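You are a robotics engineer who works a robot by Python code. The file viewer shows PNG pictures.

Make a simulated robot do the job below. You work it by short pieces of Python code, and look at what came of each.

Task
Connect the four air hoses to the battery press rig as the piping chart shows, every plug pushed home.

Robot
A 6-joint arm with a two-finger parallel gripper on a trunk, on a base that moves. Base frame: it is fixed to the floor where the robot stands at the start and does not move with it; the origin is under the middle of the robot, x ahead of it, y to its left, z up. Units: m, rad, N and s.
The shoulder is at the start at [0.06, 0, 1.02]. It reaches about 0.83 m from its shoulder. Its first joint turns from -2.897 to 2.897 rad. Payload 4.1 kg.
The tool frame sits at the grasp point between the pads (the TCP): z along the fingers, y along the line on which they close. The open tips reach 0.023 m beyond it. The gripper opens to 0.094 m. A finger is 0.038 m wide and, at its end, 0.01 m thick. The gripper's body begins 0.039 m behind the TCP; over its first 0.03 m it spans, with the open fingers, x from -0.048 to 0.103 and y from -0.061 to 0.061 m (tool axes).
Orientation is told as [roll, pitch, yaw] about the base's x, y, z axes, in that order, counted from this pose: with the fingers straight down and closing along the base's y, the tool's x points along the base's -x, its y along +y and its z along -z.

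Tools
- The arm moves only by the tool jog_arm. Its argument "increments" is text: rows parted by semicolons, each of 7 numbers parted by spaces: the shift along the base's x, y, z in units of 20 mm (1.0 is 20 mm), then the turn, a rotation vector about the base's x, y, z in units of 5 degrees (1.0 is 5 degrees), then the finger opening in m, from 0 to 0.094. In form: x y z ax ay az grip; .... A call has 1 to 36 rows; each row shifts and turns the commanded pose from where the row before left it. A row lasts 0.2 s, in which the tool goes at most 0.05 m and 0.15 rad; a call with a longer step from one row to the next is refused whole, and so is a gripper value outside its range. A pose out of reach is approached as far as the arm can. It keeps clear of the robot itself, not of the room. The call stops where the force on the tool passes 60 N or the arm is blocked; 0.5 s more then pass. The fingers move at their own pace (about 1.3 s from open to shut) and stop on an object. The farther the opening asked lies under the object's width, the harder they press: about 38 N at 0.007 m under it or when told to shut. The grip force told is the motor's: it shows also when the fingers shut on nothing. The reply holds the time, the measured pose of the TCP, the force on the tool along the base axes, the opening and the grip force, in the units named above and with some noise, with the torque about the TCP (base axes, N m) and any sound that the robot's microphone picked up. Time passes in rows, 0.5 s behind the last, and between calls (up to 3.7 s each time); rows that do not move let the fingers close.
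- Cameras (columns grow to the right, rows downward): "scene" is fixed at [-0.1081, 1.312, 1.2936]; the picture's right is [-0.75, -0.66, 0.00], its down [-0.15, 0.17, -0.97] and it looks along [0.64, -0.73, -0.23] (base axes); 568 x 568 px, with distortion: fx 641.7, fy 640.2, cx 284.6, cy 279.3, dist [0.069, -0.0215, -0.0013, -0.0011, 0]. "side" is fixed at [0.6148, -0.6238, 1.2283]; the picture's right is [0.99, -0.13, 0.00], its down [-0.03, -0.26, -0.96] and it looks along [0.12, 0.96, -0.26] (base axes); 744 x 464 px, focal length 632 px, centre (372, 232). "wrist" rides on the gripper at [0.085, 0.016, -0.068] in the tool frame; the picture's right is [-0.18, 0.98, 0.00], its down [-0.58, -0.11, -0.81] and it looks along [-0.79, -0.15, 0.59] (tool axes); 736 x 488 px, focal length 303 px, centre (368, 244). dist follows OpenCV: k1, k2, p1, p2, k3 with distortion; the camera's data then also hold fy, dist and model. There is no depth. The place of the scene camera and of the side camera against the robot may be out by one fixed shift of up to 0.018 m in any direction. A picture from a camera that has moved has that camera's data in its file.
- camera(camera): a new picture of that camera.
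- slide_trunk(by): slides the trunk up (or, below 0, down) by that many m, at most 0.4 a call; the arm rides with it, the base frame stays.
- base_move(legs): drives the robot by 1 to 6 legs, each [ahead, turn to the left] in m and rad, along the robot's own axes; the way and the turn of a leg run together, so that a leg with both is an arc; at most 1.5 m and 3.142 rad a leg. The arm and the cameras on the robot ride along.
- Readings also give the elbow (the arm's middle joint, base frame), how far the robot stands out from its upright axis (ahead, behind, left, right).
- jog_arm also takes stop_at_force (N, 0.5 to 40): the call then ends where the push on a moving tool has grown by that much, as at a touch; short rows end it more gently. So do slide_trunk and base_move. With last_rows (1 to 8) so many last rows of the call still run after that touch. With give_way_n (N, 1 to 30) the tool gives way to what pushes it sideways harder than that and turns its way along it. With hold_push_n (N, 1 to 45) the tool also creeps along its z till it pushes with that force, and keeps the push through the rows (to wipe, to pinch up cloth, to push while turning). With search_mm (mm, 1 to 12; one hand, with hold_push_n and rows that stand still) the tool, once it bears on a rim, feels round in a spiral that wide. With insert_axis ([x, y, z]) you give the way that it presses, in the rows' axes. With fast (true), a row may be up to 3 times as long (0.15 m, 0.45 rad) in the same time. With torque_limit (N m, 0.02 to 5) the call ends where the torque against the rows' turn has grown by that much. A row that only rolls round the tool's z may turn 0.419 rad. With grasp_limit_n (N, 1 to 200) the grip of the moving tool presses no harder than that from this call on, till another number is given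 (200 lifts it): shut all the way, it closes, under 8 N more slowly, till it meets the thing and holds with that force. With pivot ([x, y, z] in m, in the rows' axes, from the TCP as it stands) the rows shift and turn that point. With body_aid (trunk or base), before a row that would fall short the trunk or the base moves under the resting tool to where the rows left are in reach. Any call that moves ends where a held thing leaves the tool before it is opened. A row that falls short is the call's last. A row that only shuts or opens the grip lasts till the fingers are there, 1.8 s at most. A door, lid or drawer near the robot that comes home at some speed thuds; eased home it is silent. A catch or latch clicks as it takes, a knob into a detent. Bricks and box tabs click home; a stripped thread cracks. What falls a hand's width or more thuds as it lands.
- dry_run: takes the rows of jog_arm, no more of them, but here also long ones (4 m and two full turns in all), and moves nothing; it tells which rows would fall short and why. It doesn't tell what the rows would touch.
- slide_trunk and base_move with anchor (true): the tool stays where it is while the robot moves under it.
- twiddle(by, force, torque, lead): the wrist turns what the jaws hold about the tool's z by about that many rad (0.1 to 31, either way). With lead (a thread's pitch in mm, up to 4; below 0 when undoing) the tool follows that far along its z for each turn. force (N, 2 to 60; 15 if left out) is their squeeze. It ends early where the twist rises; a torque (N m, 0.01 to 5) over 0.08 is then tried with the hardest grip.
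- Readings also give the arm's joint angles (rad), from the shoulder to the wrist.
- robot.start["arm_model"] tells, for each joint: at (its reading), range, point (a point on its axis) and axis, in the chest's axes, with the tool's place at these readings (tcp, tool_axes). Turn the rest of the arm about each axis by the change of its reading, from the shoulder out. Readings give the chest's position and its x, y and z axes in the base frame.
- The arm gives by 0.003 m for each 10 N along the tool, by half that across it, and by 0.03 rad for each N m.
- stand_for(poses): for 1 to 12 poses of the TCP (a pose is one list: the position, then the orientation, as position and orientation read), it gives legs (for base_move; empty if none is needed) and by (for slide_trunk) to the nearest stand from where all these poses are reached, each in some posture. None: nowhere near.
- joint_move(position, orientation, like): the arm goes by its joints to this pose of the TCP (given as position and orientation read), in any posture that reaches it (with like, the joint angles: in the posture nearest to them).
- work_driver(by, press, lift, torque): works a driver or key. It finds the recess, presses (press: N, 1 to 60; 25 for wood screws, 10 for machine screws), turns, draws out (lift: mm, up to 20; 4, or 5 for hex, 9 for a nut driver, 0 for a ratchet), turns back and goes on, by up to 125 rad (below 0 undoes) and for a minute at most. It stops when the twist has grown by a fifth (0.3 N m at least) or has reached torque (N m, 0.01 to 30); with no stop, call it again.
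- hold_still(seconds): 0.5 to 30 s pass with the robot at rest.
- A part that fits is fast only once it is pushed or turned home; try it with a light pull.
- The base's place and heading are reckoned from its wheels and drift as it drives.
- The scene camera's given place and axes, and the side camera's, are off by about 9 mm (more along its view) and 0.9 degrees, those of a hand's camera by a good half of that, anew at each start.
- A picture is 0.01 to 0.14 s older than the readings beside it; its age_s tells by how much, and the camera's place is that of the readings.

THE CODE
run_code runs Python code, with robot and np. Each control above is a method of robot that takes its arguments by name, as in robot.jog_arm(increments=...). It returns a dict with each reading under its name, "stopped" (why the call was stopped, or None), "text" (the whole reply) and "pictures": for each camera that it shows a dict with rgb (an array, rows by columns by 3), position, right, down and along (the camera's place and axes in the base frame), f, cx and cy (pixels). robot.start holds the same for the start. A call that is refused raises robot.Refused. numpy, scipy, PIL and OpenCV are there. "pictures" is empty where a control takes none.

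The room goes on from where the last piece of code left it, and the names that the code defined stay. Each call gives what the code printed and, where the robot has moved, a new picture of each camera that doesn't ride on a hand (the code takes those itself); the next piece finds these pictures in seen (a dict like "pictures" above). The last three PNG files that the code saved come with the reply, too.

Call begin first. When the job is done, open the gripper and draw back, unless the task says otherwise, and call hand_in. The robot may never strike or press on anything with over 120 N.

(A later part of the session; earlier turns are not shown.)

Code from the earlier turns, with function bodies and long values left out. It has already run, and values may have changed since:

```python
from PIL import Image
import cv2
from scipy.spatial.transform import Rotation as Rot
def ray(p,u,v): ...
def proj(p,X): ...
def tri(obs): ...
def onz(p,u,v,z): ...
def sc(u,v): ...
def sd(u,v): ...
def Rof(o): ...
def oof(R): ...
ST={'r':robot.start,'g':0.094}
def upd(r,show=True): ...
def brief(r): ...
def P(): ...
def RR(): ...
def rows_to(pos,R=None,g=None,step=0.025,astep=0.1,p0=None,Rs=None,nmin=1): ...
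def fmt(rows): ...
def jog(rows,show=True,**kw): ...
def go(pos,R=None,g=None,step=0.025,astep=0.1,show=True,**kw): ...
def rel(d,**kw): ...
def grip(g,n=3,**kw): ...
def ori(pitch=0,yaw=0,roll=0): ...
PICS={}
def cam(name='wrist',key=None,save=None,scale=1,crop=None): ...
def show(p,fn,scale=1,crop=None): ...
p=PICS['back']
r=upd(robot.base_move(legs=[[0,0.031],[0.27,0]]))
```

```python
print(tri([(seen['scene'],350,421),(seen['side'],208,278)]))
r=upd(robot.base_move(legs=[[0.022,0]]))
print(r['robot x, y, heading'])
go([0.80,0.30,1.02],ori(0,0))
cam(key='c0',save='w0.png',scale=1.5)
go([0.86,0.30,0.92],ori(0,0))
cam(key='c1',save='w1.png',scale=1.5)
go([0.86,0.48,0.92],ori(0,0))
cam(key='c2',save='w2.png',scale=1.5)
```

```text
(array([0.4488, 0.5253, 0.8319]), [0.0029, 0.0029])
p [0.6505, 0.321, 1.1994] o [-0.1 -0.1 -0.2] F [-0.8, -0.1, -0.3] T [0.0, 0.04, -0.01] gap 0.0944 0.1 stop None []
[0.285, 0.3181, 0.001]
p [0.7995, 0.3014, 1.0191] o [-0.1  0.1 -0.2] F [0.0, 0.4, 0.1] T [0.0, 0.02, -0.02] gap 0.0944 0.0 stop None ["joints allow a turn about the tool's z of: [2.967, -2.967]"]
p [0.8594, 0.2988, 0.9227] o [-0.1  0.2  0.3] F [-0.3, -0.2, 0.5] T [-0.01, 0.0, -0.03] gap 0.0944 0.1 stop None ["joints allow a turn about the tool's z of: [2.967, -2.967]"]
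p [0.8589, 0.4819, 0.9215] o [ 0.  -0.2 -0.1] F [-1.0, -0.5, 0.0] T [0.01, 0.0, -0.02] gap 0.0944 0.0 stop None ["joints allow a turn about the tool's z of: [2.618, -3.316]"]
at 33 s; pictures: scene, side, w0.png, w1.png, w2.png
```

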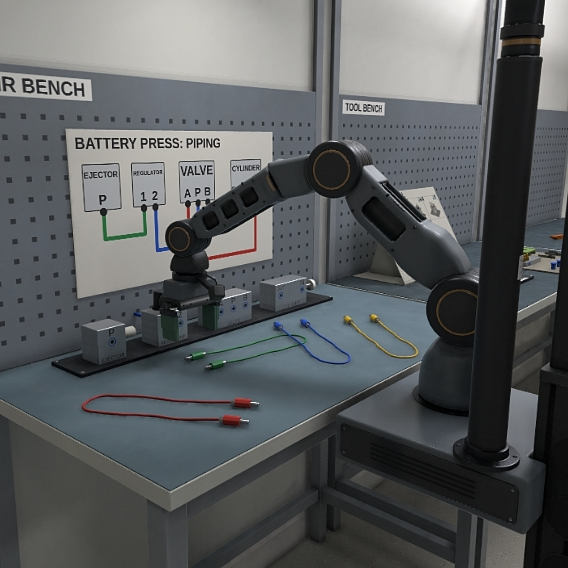

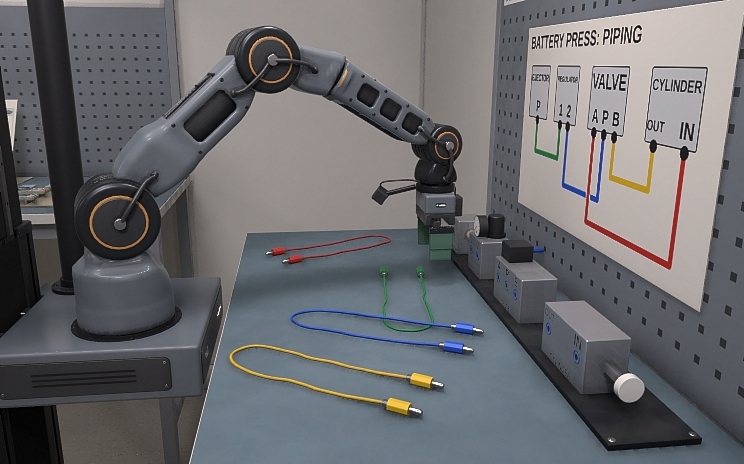

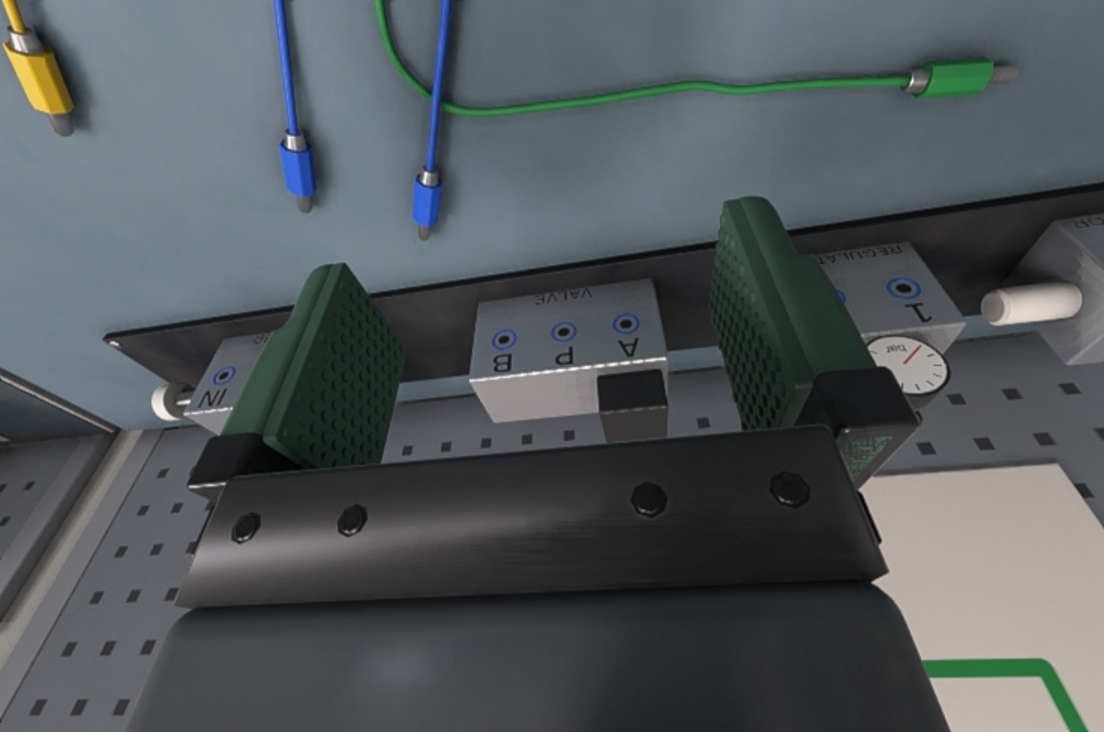

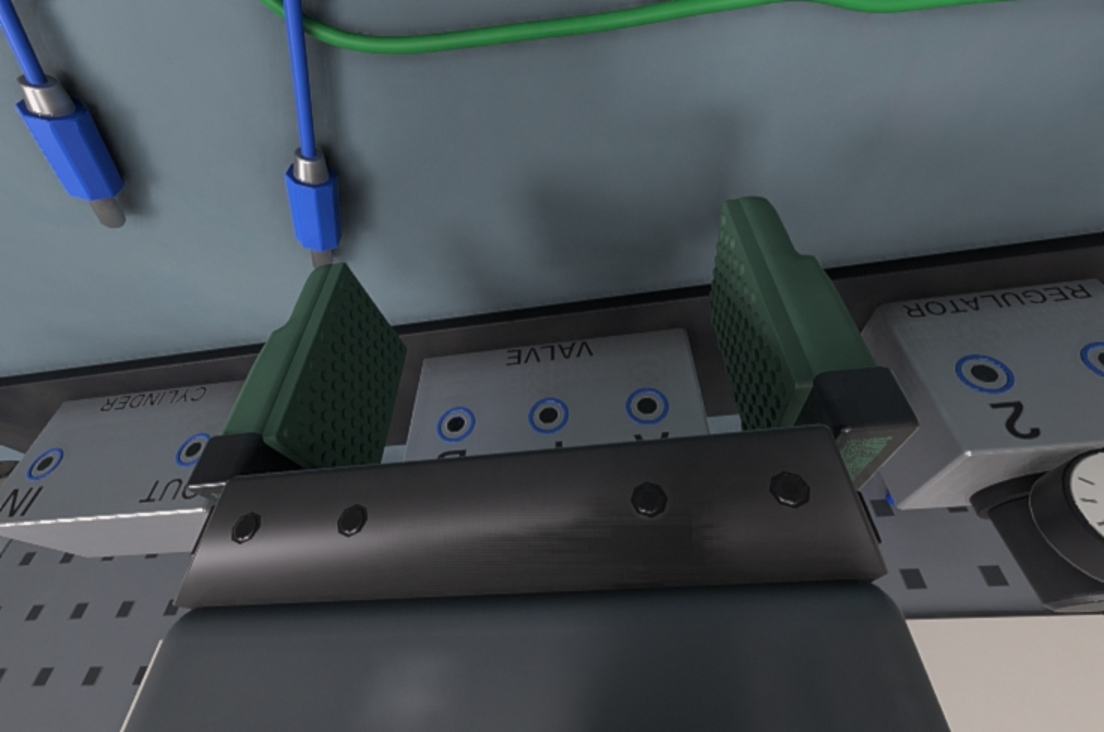

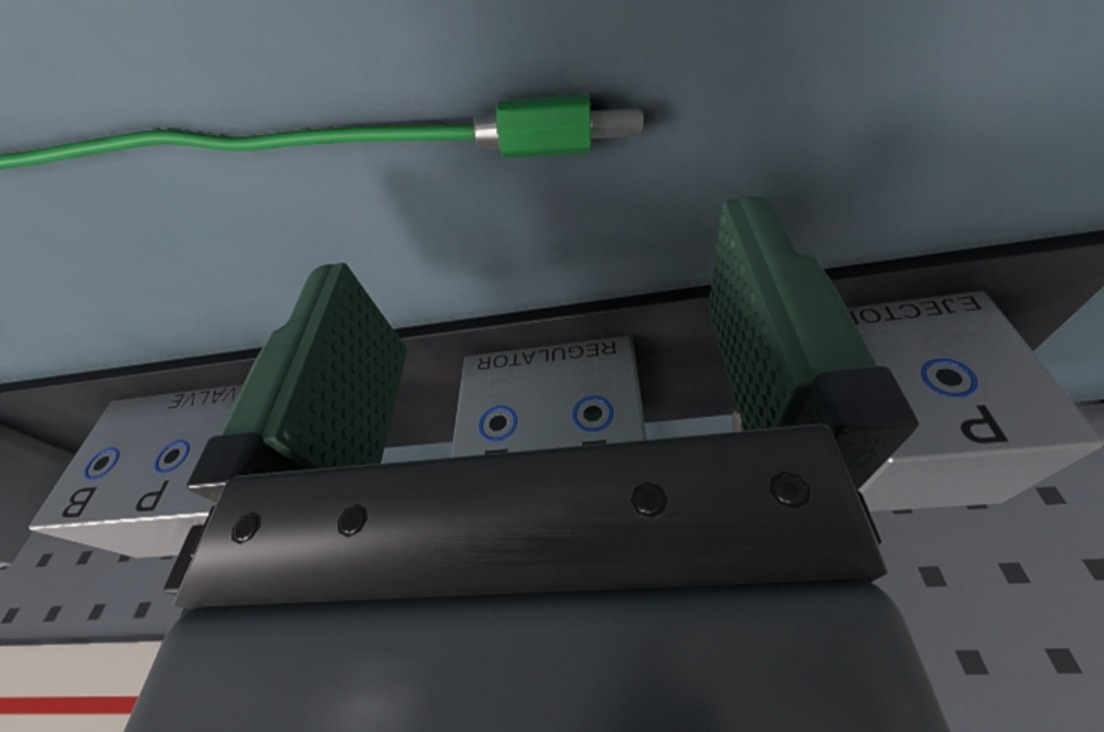

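```python
views=[([0.86,0.60,0.93],(-15,0,0)),([0.84,0.55,0.93],(-15,30,0)),([0.84,0.53,0.93],(-15,-30,0)),([0.85,0.46,0.94],(-25,0,20)),
([0.85,0.40,0.94],(-10,0,-20)),([0.87,0.33,0.92],(-20,0,0)),([0.85,0.28,0.93],(0,35,0)),([0.85,0.26,0.93],(0,-35,0)),([0.80,0.25,0.97],(10,0,0)),
([0.86,0.13,0.93],(-15,0,0)),([0.86,0.06,0.93],(-15,-20,0)),([0.85,0.10,0.96],(-15,25,15)),([0.80,0.20,0.95],(-30,0,0))]
for i,(pos,o) in enumerate(views):
    r=go(pos,ori(*o),show=False)
    r=upd(robot.hold_still(seconds=0.5))
    cam(key='c%d'%(i+3))
im=np.vstack([np.hstack([PICS['c%d'%(3+i*3+j)]['rgb'] for j in range(3)]) for i in range(4)])
Image.fromarray(im).resize((1656,1464)).save('m.png')
```

```text
p [0.8601, 0.5974, 0.926] o [  0.2 -14.7  -0.1] F [-0.2, 0.7, -0.1] T [-0.04, 0.01, -0.05] gap 0.0944 0.1 stop None ['mean force: [0.26, -0.3, 0.24]']
p [0.8399, 0.5521, 0.9341] o [ -0.2 -15.4  30.1] F [-0.1, 0.2, 0.1] T [0.02, 0.02, -0.02] gap 0.0944 0.0 stop None ['mean force: [0.1, -0.1, 0.09]']
p [0.8415, 0.5298, 0.9286] o [  0. -15. -30.] F [0.1, -0.7, 0.0] T [0.0, -0.02, 0.01] gap 0.0944 0.0 stop None ['mean force: [0.0, 0.05, 0.01]']
p [0.851, 0.4607, 0.9402] o [ 20.1 -25.2  -0.1] F [-0.4, -0.7, 0.3] T [0.01, -0.03, 0.0] gap 0.0944 0.1 stop None ['mean force: [0.33, -0.15, -0.1]']
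p [0.8496, 0.4003, 0.939] o [-19.9  -9.6   0.1] F [0.7, 1.1, -1.2] T [0.02, -0.01, -0.02] gap 0.0944 0.1 stop None ['mean force: [0.24, 0.1, 0.07]']
p [0.8693, 0.3294, 0.9198] o [ -0.2 -19.9   0.2] F [0.2, 0.7, -0.3] T [0.02, 0.01, -0.01] gap 0.0944 0.0 stop None ['mean force: [0.34, 0.27, -0.12]']
p [0.8474, 0.279, 0.9308] o [-0.1 -0.2 34.8] F [-0.6, -0.8, -0.2] T [0.03, 0.03, 0.0] gap 0.0944 0.0 stop None ['mean force: [-0.36, -0.2, 0.02]']
p [0.8516, 0.2592, 0.9292] o [  0.1  -0.1 -34.9] F [-0.3, -0.8, 0.2] T [0.02, 0.02, 0.0] gap 0.0944 0.1 stop None ['mean force: [-0.35, -0.25, 0.14]']
p [0.7995, 0.2494, 0.968] o [ 0.   9.9 -0.4] F [0.5, -0.9, 0.8] T [0.01, 0.0, 0.05] gap 0.0944 0.1 stop None ['mean force: [-0.16, 0.1, 0.03]']
p [0.8598, 0.1294, 0.9319] o [ -0.4 -14.6   0.3] F [0.5, 0.6, 0.3] T [-0.02, 0.0, 0.03] gap 0.0944 0.0 stop None ['mean force: [-0.06, -0.21, 0.2]']
p [0.8628, 0.0599, 0.9315] o [  0.6 -14.9 -20.1] F [-0.3, 0.2, 0.7] T [0.02, -0.01, 0.03] gap 0.0944 0.1 stop None ['mean force: [-0.2, -0.15, 0.08]']
p [0.8501, 0.1027, 0.9583] o [ 14.8 -15.   25.1] F [-1.0, -1.1, -0.2] T [0.0, 0.01, 0.04] gap 0.0944 0.1 stop None ['mean force: [0.16, 0.26, -0.24]']
p [0.7965, 0.1981, 0.9515] o [ -0.2 -30.4  -0.1] F [0.5, 0.7, -0.1] T [0.0, 0.01, -0.02] gap 0.0944 0.1 stop None ['mean force: [0.26, -0.32, -0.43]']
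at 64 s; pictures: scene, side, m.png
```

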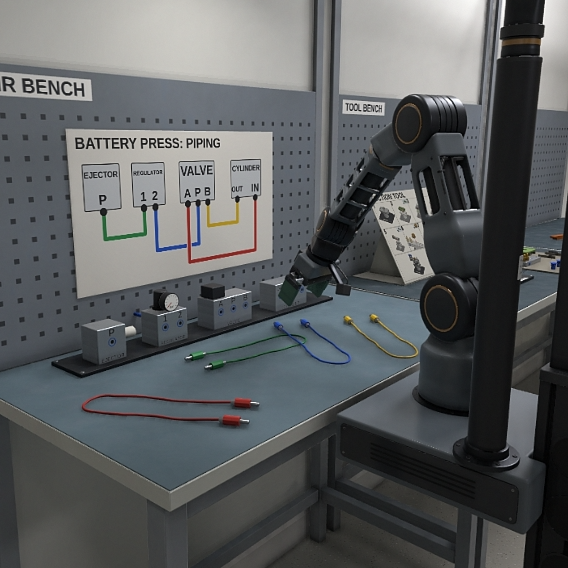

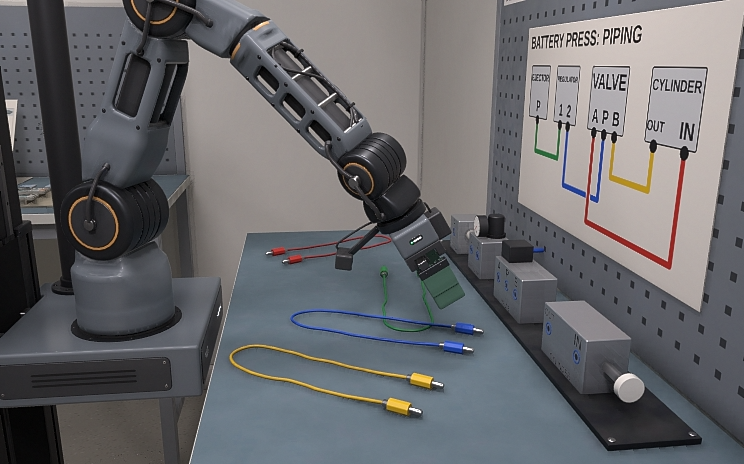

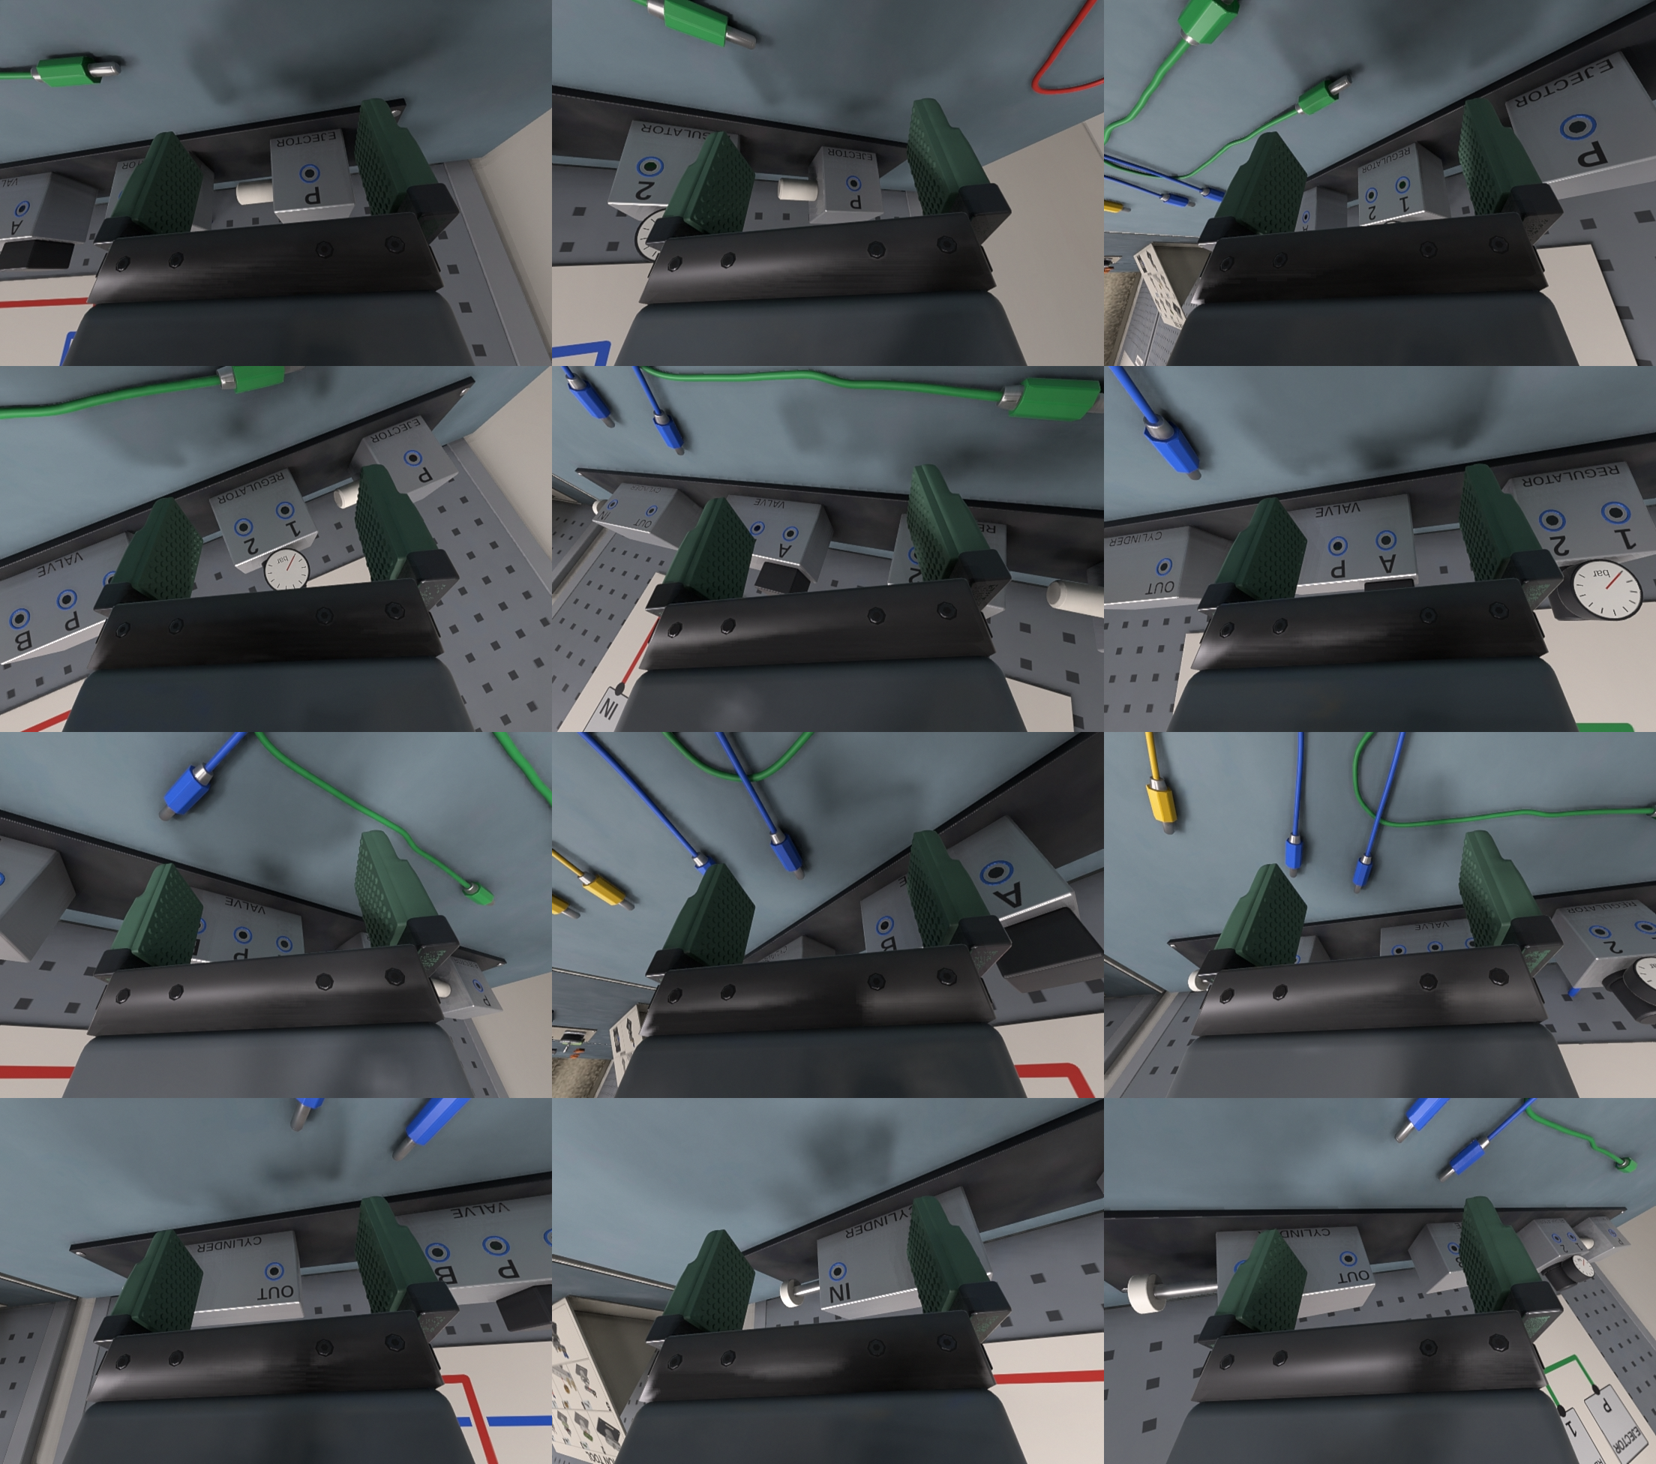

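```python
from scipy.optimize import least_squares
PORT0={'ejP':[0.9487,0.6301,0.8787],'r1':[0.9489,0.5,0.8796],'r2':[0.9489,0.4591,0.8786],'vA':[0.9496,0.3392,0.878],'vP':[0.9495,0.2984,0.8777],'vB':[0.9499,0.2581,0.8781],'cOUT':[0.9507,0.1301,0.8765],'cIN':[0.9514,0.045,0.8757]}
def projN(p,X):
    d=np.asarray(X)-p['position']; z=d@p['along']
    return np.stack([p['cx']+p['f']*(d@p['right'])/z,p['cy']+p['f']*(d@p['down'])/z],-1)
def rectify(p,c,ex,ey,hx,hy,res):
    a=np.arange(-hx,hx+res/2,res); b=np.arange(-hy,hy+res/2,res)
    A,B=np.meshgrid(a,b)
    X=np.array(c)+A[...,None]*np.array(ex)+B[...,None]*np.array(ey)
    uv=projN(p,X).astype(np.float32)
    return cv2.remap(p['rgb'],uv[...,0],uv[...,1],cv2.INTER_CUBIC),X
def find_port(p,c,h=0.026,res=0.0002):
    if (np.array(c)-p['position'])@p['along']<0.03: return None
    im,X=rectify(p,c,[0,-1,0],[0,0,-1],h,h,res)
    f=im.astype(np.float32); bl=np.clip((f[...,2]-f[...,0])/(f.mean(-1)+20),0,2)
    n=int(0.0105/res); yy,xx=np.mgrid[-n:n+1,-n:n+1]*res; rr=np.hypot(xx,yy)
    T=np.exp(-((rr-0.0078)/0.0011)**2).astype(np.float32)
    m=cv2.matchTemplate(bl,T,cv2.TM_CCOEFF_NORMED)
    j,i=np.unravel_index(m.argmax(),m.shape)
    return projN(p,X[j+n,i+n]),m.max(),X[j+n,i+n],im[j:j+2*n+1,i:i+2*n+1]
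OBS=[];tiles=[]
for k in [k for k in PICS if k[0]=='c']:
    for n,c in PORT0.items():
        o=find_port(PICS[k],c)
        if o and o[1]>0.7:
            OBS.append((k,n,o[0])); tiles.append(o[3]); print(k,n,o[0],round(o[1],2),o[2])
while len(tiles)%10: tiles.append(tiles[0]*0)
Image.fromarray(np.vstack([np.hstack(tiles[i:i+10]) for i in range(0,len(tiles),10)])).save('t.png')
for k in ['c0','c5','c9']:
    p=PICS[k];print(p['R'].T@(p['position']-p['tcp']),p['R'].T@p['right'],p['R'].T@p['along'])
```

```text
c0 r1 [601.8653 191.9656] 0.89 [0.9489 0.4958 0.8812]
c0 vA [416.9364 215.7035] 0.89 [0.9496 0.3242 0.8822]
c1 r2 [655.5611 248.6313] 0.83 [0.9489 0.4577 0.8858]
c1 vA [430.7645 270.3416] 0.85 [0.9496 0.3252 0.8864]
c2 ejP [632.1547 251.2629] 0.88 [0.9487 0.6243 0.8865]
c2 vB [114.1851 303.7467] 0.87 [0.9499 0.2635 0.8881]
c3 ejP [412.2647 230.8997] 0.9 [0.9487 0.6147 0.8893]
c3 vP [ 29.0287 277.9982] 0.83 [0.9495 0.2984 0.8911]
c4 ejP [401.8122 244.257 ] 0.94 [0.9487 0.6237 0.8905]
c5 ejP [630.5855 169.0528] 0.83 [0.9487 0.6157 0.8881]
c5 r2 [397.5965 246.3184] 0.84 [0.9489 0.4719 0.8884]
c5 vP [268.8201 288.9301] 0.76 [0.9495 0.2942 0.8885]
c6 ejP [550.2523 122.3904] 0.92 [0.9487 0.6279 0.8885]
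c6 r1 [379.6506 192.2131] 0.94 [0.9489 0.4876 0.8896]
c6 r2 [324.3447 214.6186] 0.94 [0.9489 0.4445 0.8898]
c6 vB [ 88.5279 311.1558] 0.91 [0.9499 0.2713 0.8909]
c7 vP [317.3549 223.3961] 0.88 [0.9495 0.3124 0.8903]
c8 r1 [681.8445 195.3494] 0.91 [0.9489 0.4964 0.8898]
c8 r2 [596.8404 205.6392] 0.91 [0.9489 0.4529 0.8902]
c8 vA [377.113  232.0155] 0.7 [0.9496 0.3236 0.891 ]
c9 ejP [636.704  337.8897] 0.76 [0.9487 0.6457 0.8853]
c9 vA [378.6094 282.2476] 0.91 [0.9496 0.3322 0.8872]
c9 vP [323.4826 270.488 ] 0.93 [0.9495 0.289  0.8877]
c10 vA [591.3893 187.5433] 0.71 [0.9496 0.3254 0.8838]
c11 r1 [722.4625 259.9511] 0.74 [0.9489 0.5022 0.8808]
c11 r2 [660.7309 266.1283] 0.9 [0.9489 0.4591 0.8814]
c11 vP [441.1213 286.5899] 0.72 [0.9495 0.2862 0.8817]
c11 vB [392.7453 291.1997] 0.71 [0.9499 0.2429 0.8817]
c12 vP [660.6224 196.6987] 0.89 [0.9495 0.2978 0.8893]
c12 vB [582.6965 205.6064] 0.89 [0.9499 0.2543 0.8893]
c12 cOUT [365.4902 230.6635] 0.87 [0.9507 0.1145 0.8897]
c14 vB [466.2574 200.0292] 0.78 [0.9499 0.2615 0.8859]
c14 cOUT [325.5157 214.178 ] 0.91 [0.9507 0.1233 0.8869]
c15 vA [550.6666 167.9504] 0.9 [0.9496 0.3296 0.893 ]
c15 vB [444.5969 182.7764] 0.96 [0.9499 0.2451 0.8933]
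[ 0.0868  0.0172 -0.0691] [-0.1826  0.9832  0.0019] [-0.7927 -0.1483  0.5913]
[ 0.0858  0.0155 -0.0688] [-0.1834  0.983  -0.0037] [-0.7918 -0.1455  0.5931]
[ 0.0845  0.0147 -0.0681] [-0.1846  0.9827  0.0003] [-0.7911 -0.1488  0.5932]
at 64 s; pictures: t.png
```

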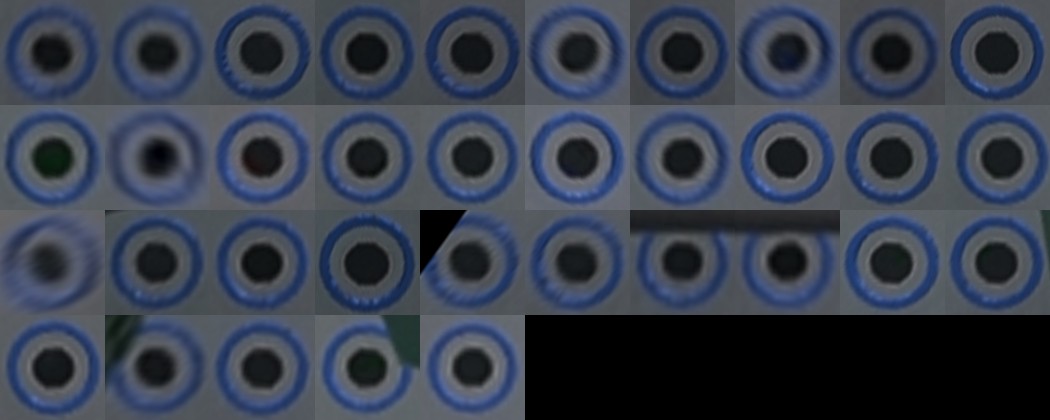

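```python
for i in range(5):
    p=cam(); print(p['position'],p['along'],p['right'])
for i in range(5):
    r=upd(robot.hold_still(seconds=0.5),False); p=cam(); print(r['position'],r['orientation'],r['joint angles'],r['chest position'],r['robot x, y, heading'],p['position'],p['along'])
```

```text
[0.69   0.2138 0.968 ] [ 0.9824 -0.1497 -0.1114] [0.1602 0.9829 0.0917]
[0.69   0.2138 0.968 ] [ 0.9824 -0.1497 -0.1114] [0.1602 0.9829 0.0917]
[0.69   0.2138 0.968 ] [ 0.9824 -0.1497 -0.1114] [0.1602 0.9829 0.0917]
[0.69   0.2138 0.968 ] [ 0.9824 -0.1497 -0.1114] [0.1602 0.9829 0.0917]
[0.69   0.2138 0.968 ] [ 0.9824 -0.1497 -0.1114] [0.1602 0.9829 0.0917]
[0.7966, 0.1981, 0.9515] [-0.004, -0.53, -0.002] [0.33, 0.253, 0.0, 2.091, 0.513, 0.332, -0.773] [0.288, 0.3207, 1.0209] [0.2849, 0.3181, 0.001] [0.6901 0.2137 0.968 ] [ 0.9825 -0.1493 -0.1116]
[0.7965, 0.1981, 0.9515] [-0.004, -0.53, -0.002] [0.33, 0.253, 0.0, 2.091, 0.513, 0.333, -0.773] [0.288, 0.3207, 1.0209] [0.285, 0.3181, 0.001] [0.6901 0.2137 0.968 ] [ 0.9825 -0.1493 -0.1117]
[0.7965, 0.1981, 0.9515] [-0.004, -0.53, -0.002] [0.33, 0.253, 0.0, 2.091, 0.513, 0.332, -0.773] [0.288, 0.3207, 1.0209] [0.285, 0.3181, 0.001] [0.6901 0.2137 0.968 ] [ 0.9825 -0.1493 -0.1116]
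[0.7965, 0.1981, 0.9515] [-0.004, -0.53, -0.002] [0.33, 0.253, 0.0, 2.091, 0.513, 0.332, -0.773] [0.288, 0.3207, 1.0209] [0.285, 0.3181, 0.001] [0.6901 0.2137 0.968 ] [ 0.9825 -0.1493 -0.1116]
[0.7965, 0.1981, 0.9515] [-0.004, -0.53, -0.002] [0.33, 0.253, 0.0, 2.091, 0.513, 0.332, -0.773] [0.288, 0.3207, 1.0209] [0.285, 0.3181, 0.001] [0.6901 0.2137 0.968 ] [ 0.9825 -0.1493 -0.1116]
at 67 s; pictures: scene, side
```

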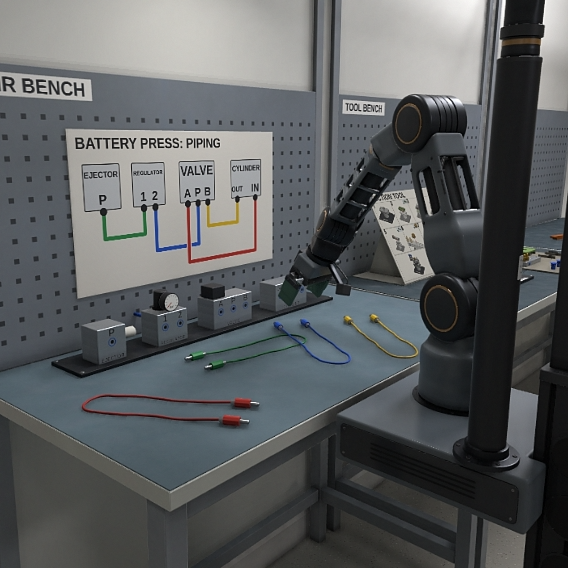

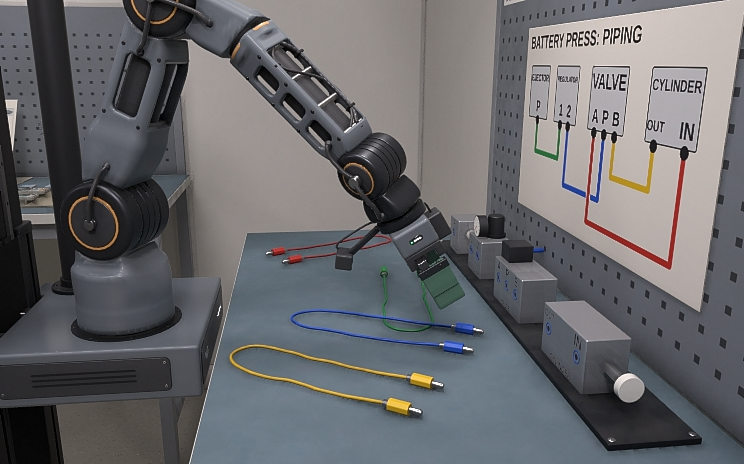

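```python
names=list(PORT0)
PORT={k:np.array(v)+[-0.018,-0.008,0.016] for k,v in PORT0.items()}
def Rc(p): return np.stack([p['right'],p['down'],p['along']],1)
CK=[k for k in PICS if k[0]=='c']
tc=np.mean([PICS[k]['R'].T@(PICS[k]['position']-PICS[k]['tcp']) for k in CK],0)
Rtc=Rot.from_matrix([PICS[k]['R'].T@Rc(PICS[k]) for k in CK]).mean().as_matrix()
print(tc,Rtc)
for k in CK:
    p=PICS[k]; print(k,(p['position']-p['tcp']-p['R']@tc)*1000,np.degrees(Rot.from_matrix(Rc(p)@(p['R']@Rtc).T).as_rotvec()))
def corr(p,x,mode):
    if mode==0: R=Rc(p);t=p['position']
    else: R=p['R']@Rtc;t=p['tcp']+p['R']@tc
    q=dict(p);q['position']=t+R@x[:3];R=R@Rot.from_rotvec(x[3:6]).as_matrix()
    q['right'],q['down'],q['along']=R.T
    return q
def detect(x,mode,h):
    O=[]
    for k in CK:
        for n in names:
            o=find_port(corr(PICS[k],x,mode),PORT[n],h=h)
            if o and o[1]>0.8: O.append((k,n,o[0]))
    return O
def fit(O,mode,loss='soft_l1'):
    def res(x):
        C={k:corr(PICS[k],x,mode) for k in CK}
        return np.concatenate([projN(C[k],x[6:].reshape(-1,3)[names.index(n)])-uv for k,n,uv in O]+[(x[6:]-x0[6:])*1])
    x0=np.concatenate([np.zeros(6)]+[PORT[n] for n in names])
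    s=least_squares(res,x0,loss=loss,x_scale=0.01)
    return s.x,res(s.x)[:-24].reshape(-1,2)
O=detect(np.zeros(6),0,0.024);print(len(O))
for mode in (0,1):
    x,rs=fit(O,mode);print(mode,x[:3],np.degrees(x[3:6]),'rms',np.sqrt((rs**2).mean()),np.median(np.abs(rs)));print(x[6:].reshape(-1,3))
```

```text
[ 0.0854  0.0164 -0.0686] [[-0.1836 -0.5817 -0.7924]
 [ 0.983  -0.1088 -0.1479]
 [-0.0002 -0.8061  0.5918]]
c0 [-1.3967  0.8154  0.5354] [-0.1274 -0.0117  0.0628]
c1 [-0.3702  0.1998 -0.3187] [ 0.0152 -0.0207  0.0099]
c2 [ 0.2108 -1.1459 -0.939 ] [ 0.007  -0.08   -0.0808]
c3 [0.152  1.1997 1.0112] [-0.152   0.0586 -0.0685]
c4 [ 1.3417  0.8    -0.9583] [-0.0407 -0.0208  0.1409]
c5 [-0.7596 -0.5574  0.0749] [ 0.207  -0.0487  0.0696]
c6 [-0.8761 -1.0048 -0.4875] [-0.0338  0.0296  0.0389]
c7 [-1.6707 -1.5325 -0.2224] [-0.0175 -0.0741 -0.1606]
c8 [ 0.1417  0.4308 -1.4012] [-0.0659 -0.0361 -0.1065]
c9 [ 1.763  -0.8106 -0.5061] [-0.0662  0.0862 -0.0609]
c10 [0.9459 0.6677 0.7573] [-0.0281 -0.0801 -0.058 ]
c11 [0.8209 1.1187 0.5935] [0.0025 0.0153 0.0891]
c12 [0.2037 0.6453 0.9866] [0.0535 0.0458 0.0033]
c13 [ 0.4366  1.6015 -0.0805] [-0.0522 -0.0882  0.1225]
c14 [-1.0099 -0.6988  0.8333] [ 0.0123 -0.0697 -0.0695]
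c15 [ 1.8273 -1.1656  0.5642] [0.1359 0.0931 0.1316]
50
0 [ 0.0029  0.0003 -0.0024] [-0.1655  0.1517  0.1923] rms 0.9160099604543441 0.5167900678894313
[[0.9327 0.6177 0.8977]
 [0.932  0.4873 0.8981]
 [0.9319 0.4479 0.8982]
 [0.9329 0.3278 0.8985]
 [0.9321 0.2883 0.8988]
 [0.9325 0.2482 0.899 ]
 [0.9326 0.1204 0.8991]
 [0.9322 0.0374 0.8999]]
1 [ 0.0036  0.0002 -0.0034] [0.0181 0.0451 0.332 ] rms 0.8360138508258587 0.47976660466717647
[[0.9306 0.6182 0.8986]
 [0.9319 0.4887 0.8984]
 [0.9316 0.4485 0.8984]
 [0.9318 0.3287 0.8983]
 [0.932  0.2888 0.8983]
 [0.9321 0.2487 0.8982]
 [0.9318 0.1207 0.8982]
 [0.9326 0.0355 0.8984]]
at 67 s; pictures: none, as the robot has not moved
```

```python
x,rs=fit(O,1)
for n,c in zip(names,x[6:].reshape(-1,3)): PORT[n]=c
O=detect(x,1,0.0145);print(len(O))
def corr(p,x,mode):
    R1=p['R']@Rtc;t1=p['tcp']+p['R']@tc
    a=1-mode
    t=t1+a*(p['position']-t1); R=Rot.from_rotvec(a*Rot.from_matrix(Rc(p)@R1.T).as_rotvec()).as_matrix()@R1
    q=dict(p);q['position']=t+R@x[:3];R=R@Rot.from_rotvec(x[3:6]).as_matrix()
    q['right'],q['down'],q['along']=R.T
    return q
for mode in (0,0.25,0.5,0.75,1,1.25):
    x,rs=fit(O,mode);print(mode,x[:3],np.degrees(x[3:6]),'rms',np.sqrt((rs**2).mean()),np.median(np.abs(rs)))
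    if mode in (0.5,1): print(x[6:].reshape(-1,3))
x,rs=fit(O,1)
for o,r_ in zip(O,rs): print(o[0],o[1],np.round(r_,1),end=' | ')
```

```text
50
0 [ 0.0029  0.0002 -0.0024] [-0.1699  0.1537  0.1949] rms 0.9090531710592877 0.5118918513827708
0.25 [ 0.0031  0.0001 -0.0028] [-0.1122  0.1363  0.2231] rms 0.6919133532159726 0.43760791898422724
0.5 [ 0.0033  0.     -0.003 ] [-0.0538  0.1141  0.256 ] rms 0.5975229655992939 0.4160312564896316
[[0.9314 0.6182 0.8979]
 [0.9318 0.4881 0.898 ]
 [0.9318 0.4484 0.8981]
 [0.9322 0.3284 0.8981]
 [0.9318 0.2887 0.8984]
 [0.9322 0.2486 0.8984]
 [0.9321 0.1207 0.8984]
 [0.9323 0.0366 0.8989]]
0.75 [ 0.0034  0.0001 -0.0032] [-0.0162  0.0889  0.2964] rms 0.6591300714049979 0.41118748200864275
1 [ 0.0036  0.0002 -0.0034] [0.0121 0.0517 0.3367] rms 0.8467460134322508 0.4539576804921239
[[0.9305 0.6183 0.8987]
 [0.932  0.4888 0.8985]
 [0.9315 0.4485 0.8985]
 [0.9318 0.3288 0.8984]
 [0.9319 0.2889 0.8984]
 [0.9321 0.2487 0.8983]
 [0.9319 0.1208 0.8983]
 [0.9327 0.0355 0.8984]]
1.25 [ 0.004   0.0003 -0.0036] [0.041  0.0032 0.3749] rms 1.1046247703948433 0.5762685934090968
c0 r1 [ 2.  -0.9] | c0 vA [ 1.3 -0.7] | c0 vP [ 1.2 -0.6] | c0 vB [ 0.9 -0.5] | c0 cIN [-0.4  0.4] | c1 r2 [-0.1 -0.4] | c1 vA [ 1.2 -0.5] | c1 vP [ 1.5 -0.3] | c1 vB [ 1.4 -0.5] | c1 cIN [1.1 0.2] | c2 ejP [-0.1 -1.2] | c2 r1 [-0.2 -0.3] | c2 r2 [-0.8 -0.5] | c2 vP [-0.4 -0.6] | c2 vB [-0.4 -0.7] | c3 ejP [0.5 2.2] | c3 vA [0.4 2.8] | c4 ejP [0.  0.1] | c4 r2 [1.3 0.1] | c5 ejP [-0.2 -0.2] | c5 r1 [0.7 0.2] | c5 r2 [0.  0.2] | c5 vA [ 0.6 -0.1] | c6 ejP [-0.1  0.2] | c6 r1 [-0.5  0.7] | c6 r2 [-1.   0.6] | c6 vP [-0.5  0.3] | c6 vB [-0.6  0.1] | c7 vA [-2.  -0.4] | c7 cOUT [-1.8 -0.3] | c7 cIN [-1.7  0.1] | c8 r1 [-0.3 -0.1] | c8 r2 [-0.4 -0.4] | c8 vA [-0.2 -0.4] | c8 vP [ 0.2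 -0.5] | c8 cOUT [ 0.1 -0.9] | c9 vA [-1.1  0.5] | c9 vP [-0.7  0.8] | c10 vA [-0.6  0.2] | c10 vB [0.2 0.4] | c11 r2 [2.8 1.8] | c12 vP [-0.3  0.8] | c12 vB [-0.7  0.6] | c12 cOUT [0.3 0.4] | c13 cIN [-0.1 -0.5] | c14 vB [-0.   1.1] | c14 cOUT [-0.4  0.7] | c15 vA [0.8 0.1] | c15 vB [ 0.4 -0.1] | c15 cOUT [ 0.6 -0.4] |
at 67 s; pictures: none, as the robot has not moved
```

```python
XC,rs=fit(O,0.5)
for n,c in zip(names,XC[6:].reshape(-1,3)): PORT[n]=c
def C(p): return corr(PICS[p] if isinstance(p,str) else p,XC,0.5)
def zoom(p,u,v,h=60,s=6,grid=True,w=None):
    from PIL import ImageDraw
    w=w or h
    u=int(u);v=int(v)
    im=Image.fromarray(p['rgb']).crop((u-w,v-h,u+w,v+h)).resize((2*w*s,2*h*s),Image.BICUBIC)
    d=ImageDraw.Draw(im)
    if grid:
        for a in range((u-w)//10*10+10,u+w,10):
            X=(a-(u-w)+0.5)*s; d.line([(X,0),(X,8)],fill=(255,255,0)); d.text((X-8,10),str(a),fill=(255,255,0))
        for a in range((v-h)//10*10+10,v+h,10):
            Y=(a-(v-h)+0.5)*s; d.line([(0,Y),(8,Y)],fill=(255,255,0)); d.text((10,Y-5),str(a),fill=(255,255,0))
    return np.array(im)
im=np.vstack([np.hstack([zoom(PICS['c2'],372,85,50,5,w=80),zoom(PICS['c3'],100,95,50,5,w=80)]),np.hstack([zoom(PICS['c4'],200,50,50,5,w=80),zoom(PICS['c5'],295,125,50,5,w=80)]),np.hstack([zoom(PICS['c1'],210,135,50,5,w=80),zoom(PICS['c8'],90,110,50,5,w=80)])])
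Image.fromarray(im).save('z.png')
```

```text
at 67 s; pictures: z.png
```

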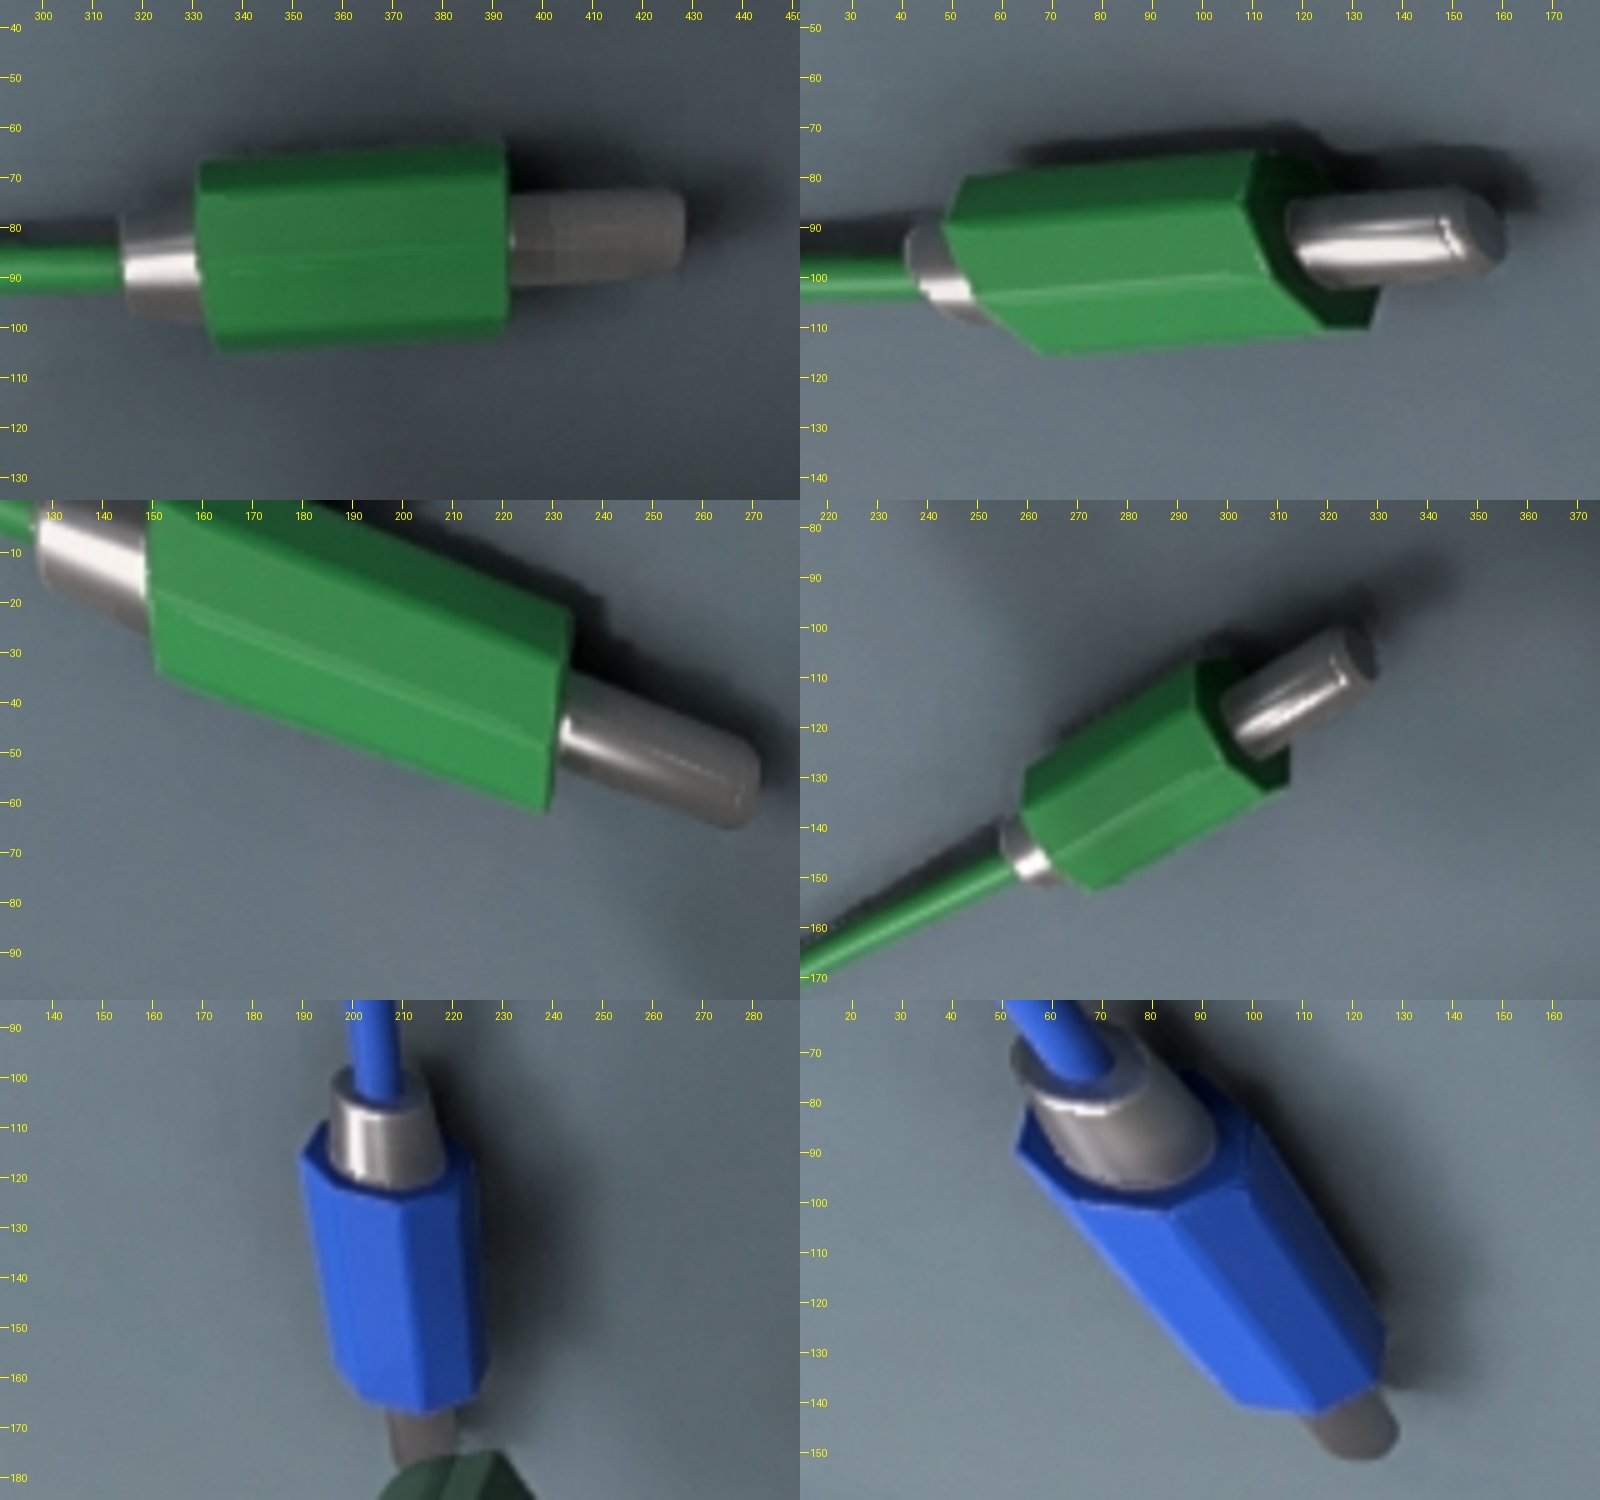

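```python
tip,e=tri([(C('c2'),428.5,80.3),(C('c3'),156.5,91),(C('c4'),269.5,57.5),(C('c5'),326.5,105)]);print(tip,e)
fr,e=tri([(C('c2'),393,82.3),(C('c3'),121,93),(C('c4'),232,42.5),(C('c5'),303,119.5)]);print(fr,e)
z=fr[2]
q=C('c2')
for n,(u,v) in dict(rear=(331.5,86),fer=(315.5,88),a=(360,64.5),b=(360,103.3),n1=(410,72.3),n2=(410,90.7),h1=(300,84),h2=(300,93.3)).items():
    print(n,onz(q,u,v,z), np.linalg.norm(onz(q,u,v,z)-q['position']))
# edge of top face
print(tri([(C('c2'),393,83.5),(C('c3'),108.5,98.5),(C('c4'),229.5,49),(C('c5'),299.5,127)]))
print(tri([(C('c2'),331.5,88.5),(C('c3'),54,105),(C('c4'),149.5,18),(C('c5'),264.5,147.5)]))
im=np.vstack([np.hstack([zoom(PICS['c6'],382,272,50,5,w=80),zoom(PICS['c8'],660,297,50,5,w=80)]),np.hstack([zoom(PICS['c0'],605,245,50,5,w=80),zoom(PICS['c0'],420,265,50,5,w=80)]),np.hstack([zoom(PICS['c7'],307,280,50,5,w=80),zoom(PICS['c15'],550,220,50,5,w=80)])])
Image.fromarray(im).save('z.png')
```

```text
[0.8389 0.5159 0.8572] [0.0007, 0.0005, 0.0002, 0.0004]
[0.8364 0.5011 0.8578] [0.0009, 0.0008, 0.0006, 0.0003]
rear [0.8338 0.4742 0.8578] 0.149684967056736
fer [0.8333 0.4671 0.8578] 0.15094240077321433
a [0.8276 0.4883 0.8578] 0.14526164591252824
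b [0.8438 0.4848 0.8578] 0.1526012697705644
n1 [0.8346 0.5083 0.8578] 0.1476641749996241
n2 [0.8424 0.5077 0.8578] 0.15112843059296177
h1 [0.8304 0.4611 0.8578] 0.15126965210919707
h2 [0.8342 0.4596 0.8578] 0.15320904066274305
(array([0.8336, 0.5012, 0.8646]), [0.0009, 0.0014, 0.0006, 0.0004])
(array([0.8312, 0.4756, 0.8638]), [0.0009, 0.0007, 0.0006, 0.0003])
at 67 s; pictures: z.png
```

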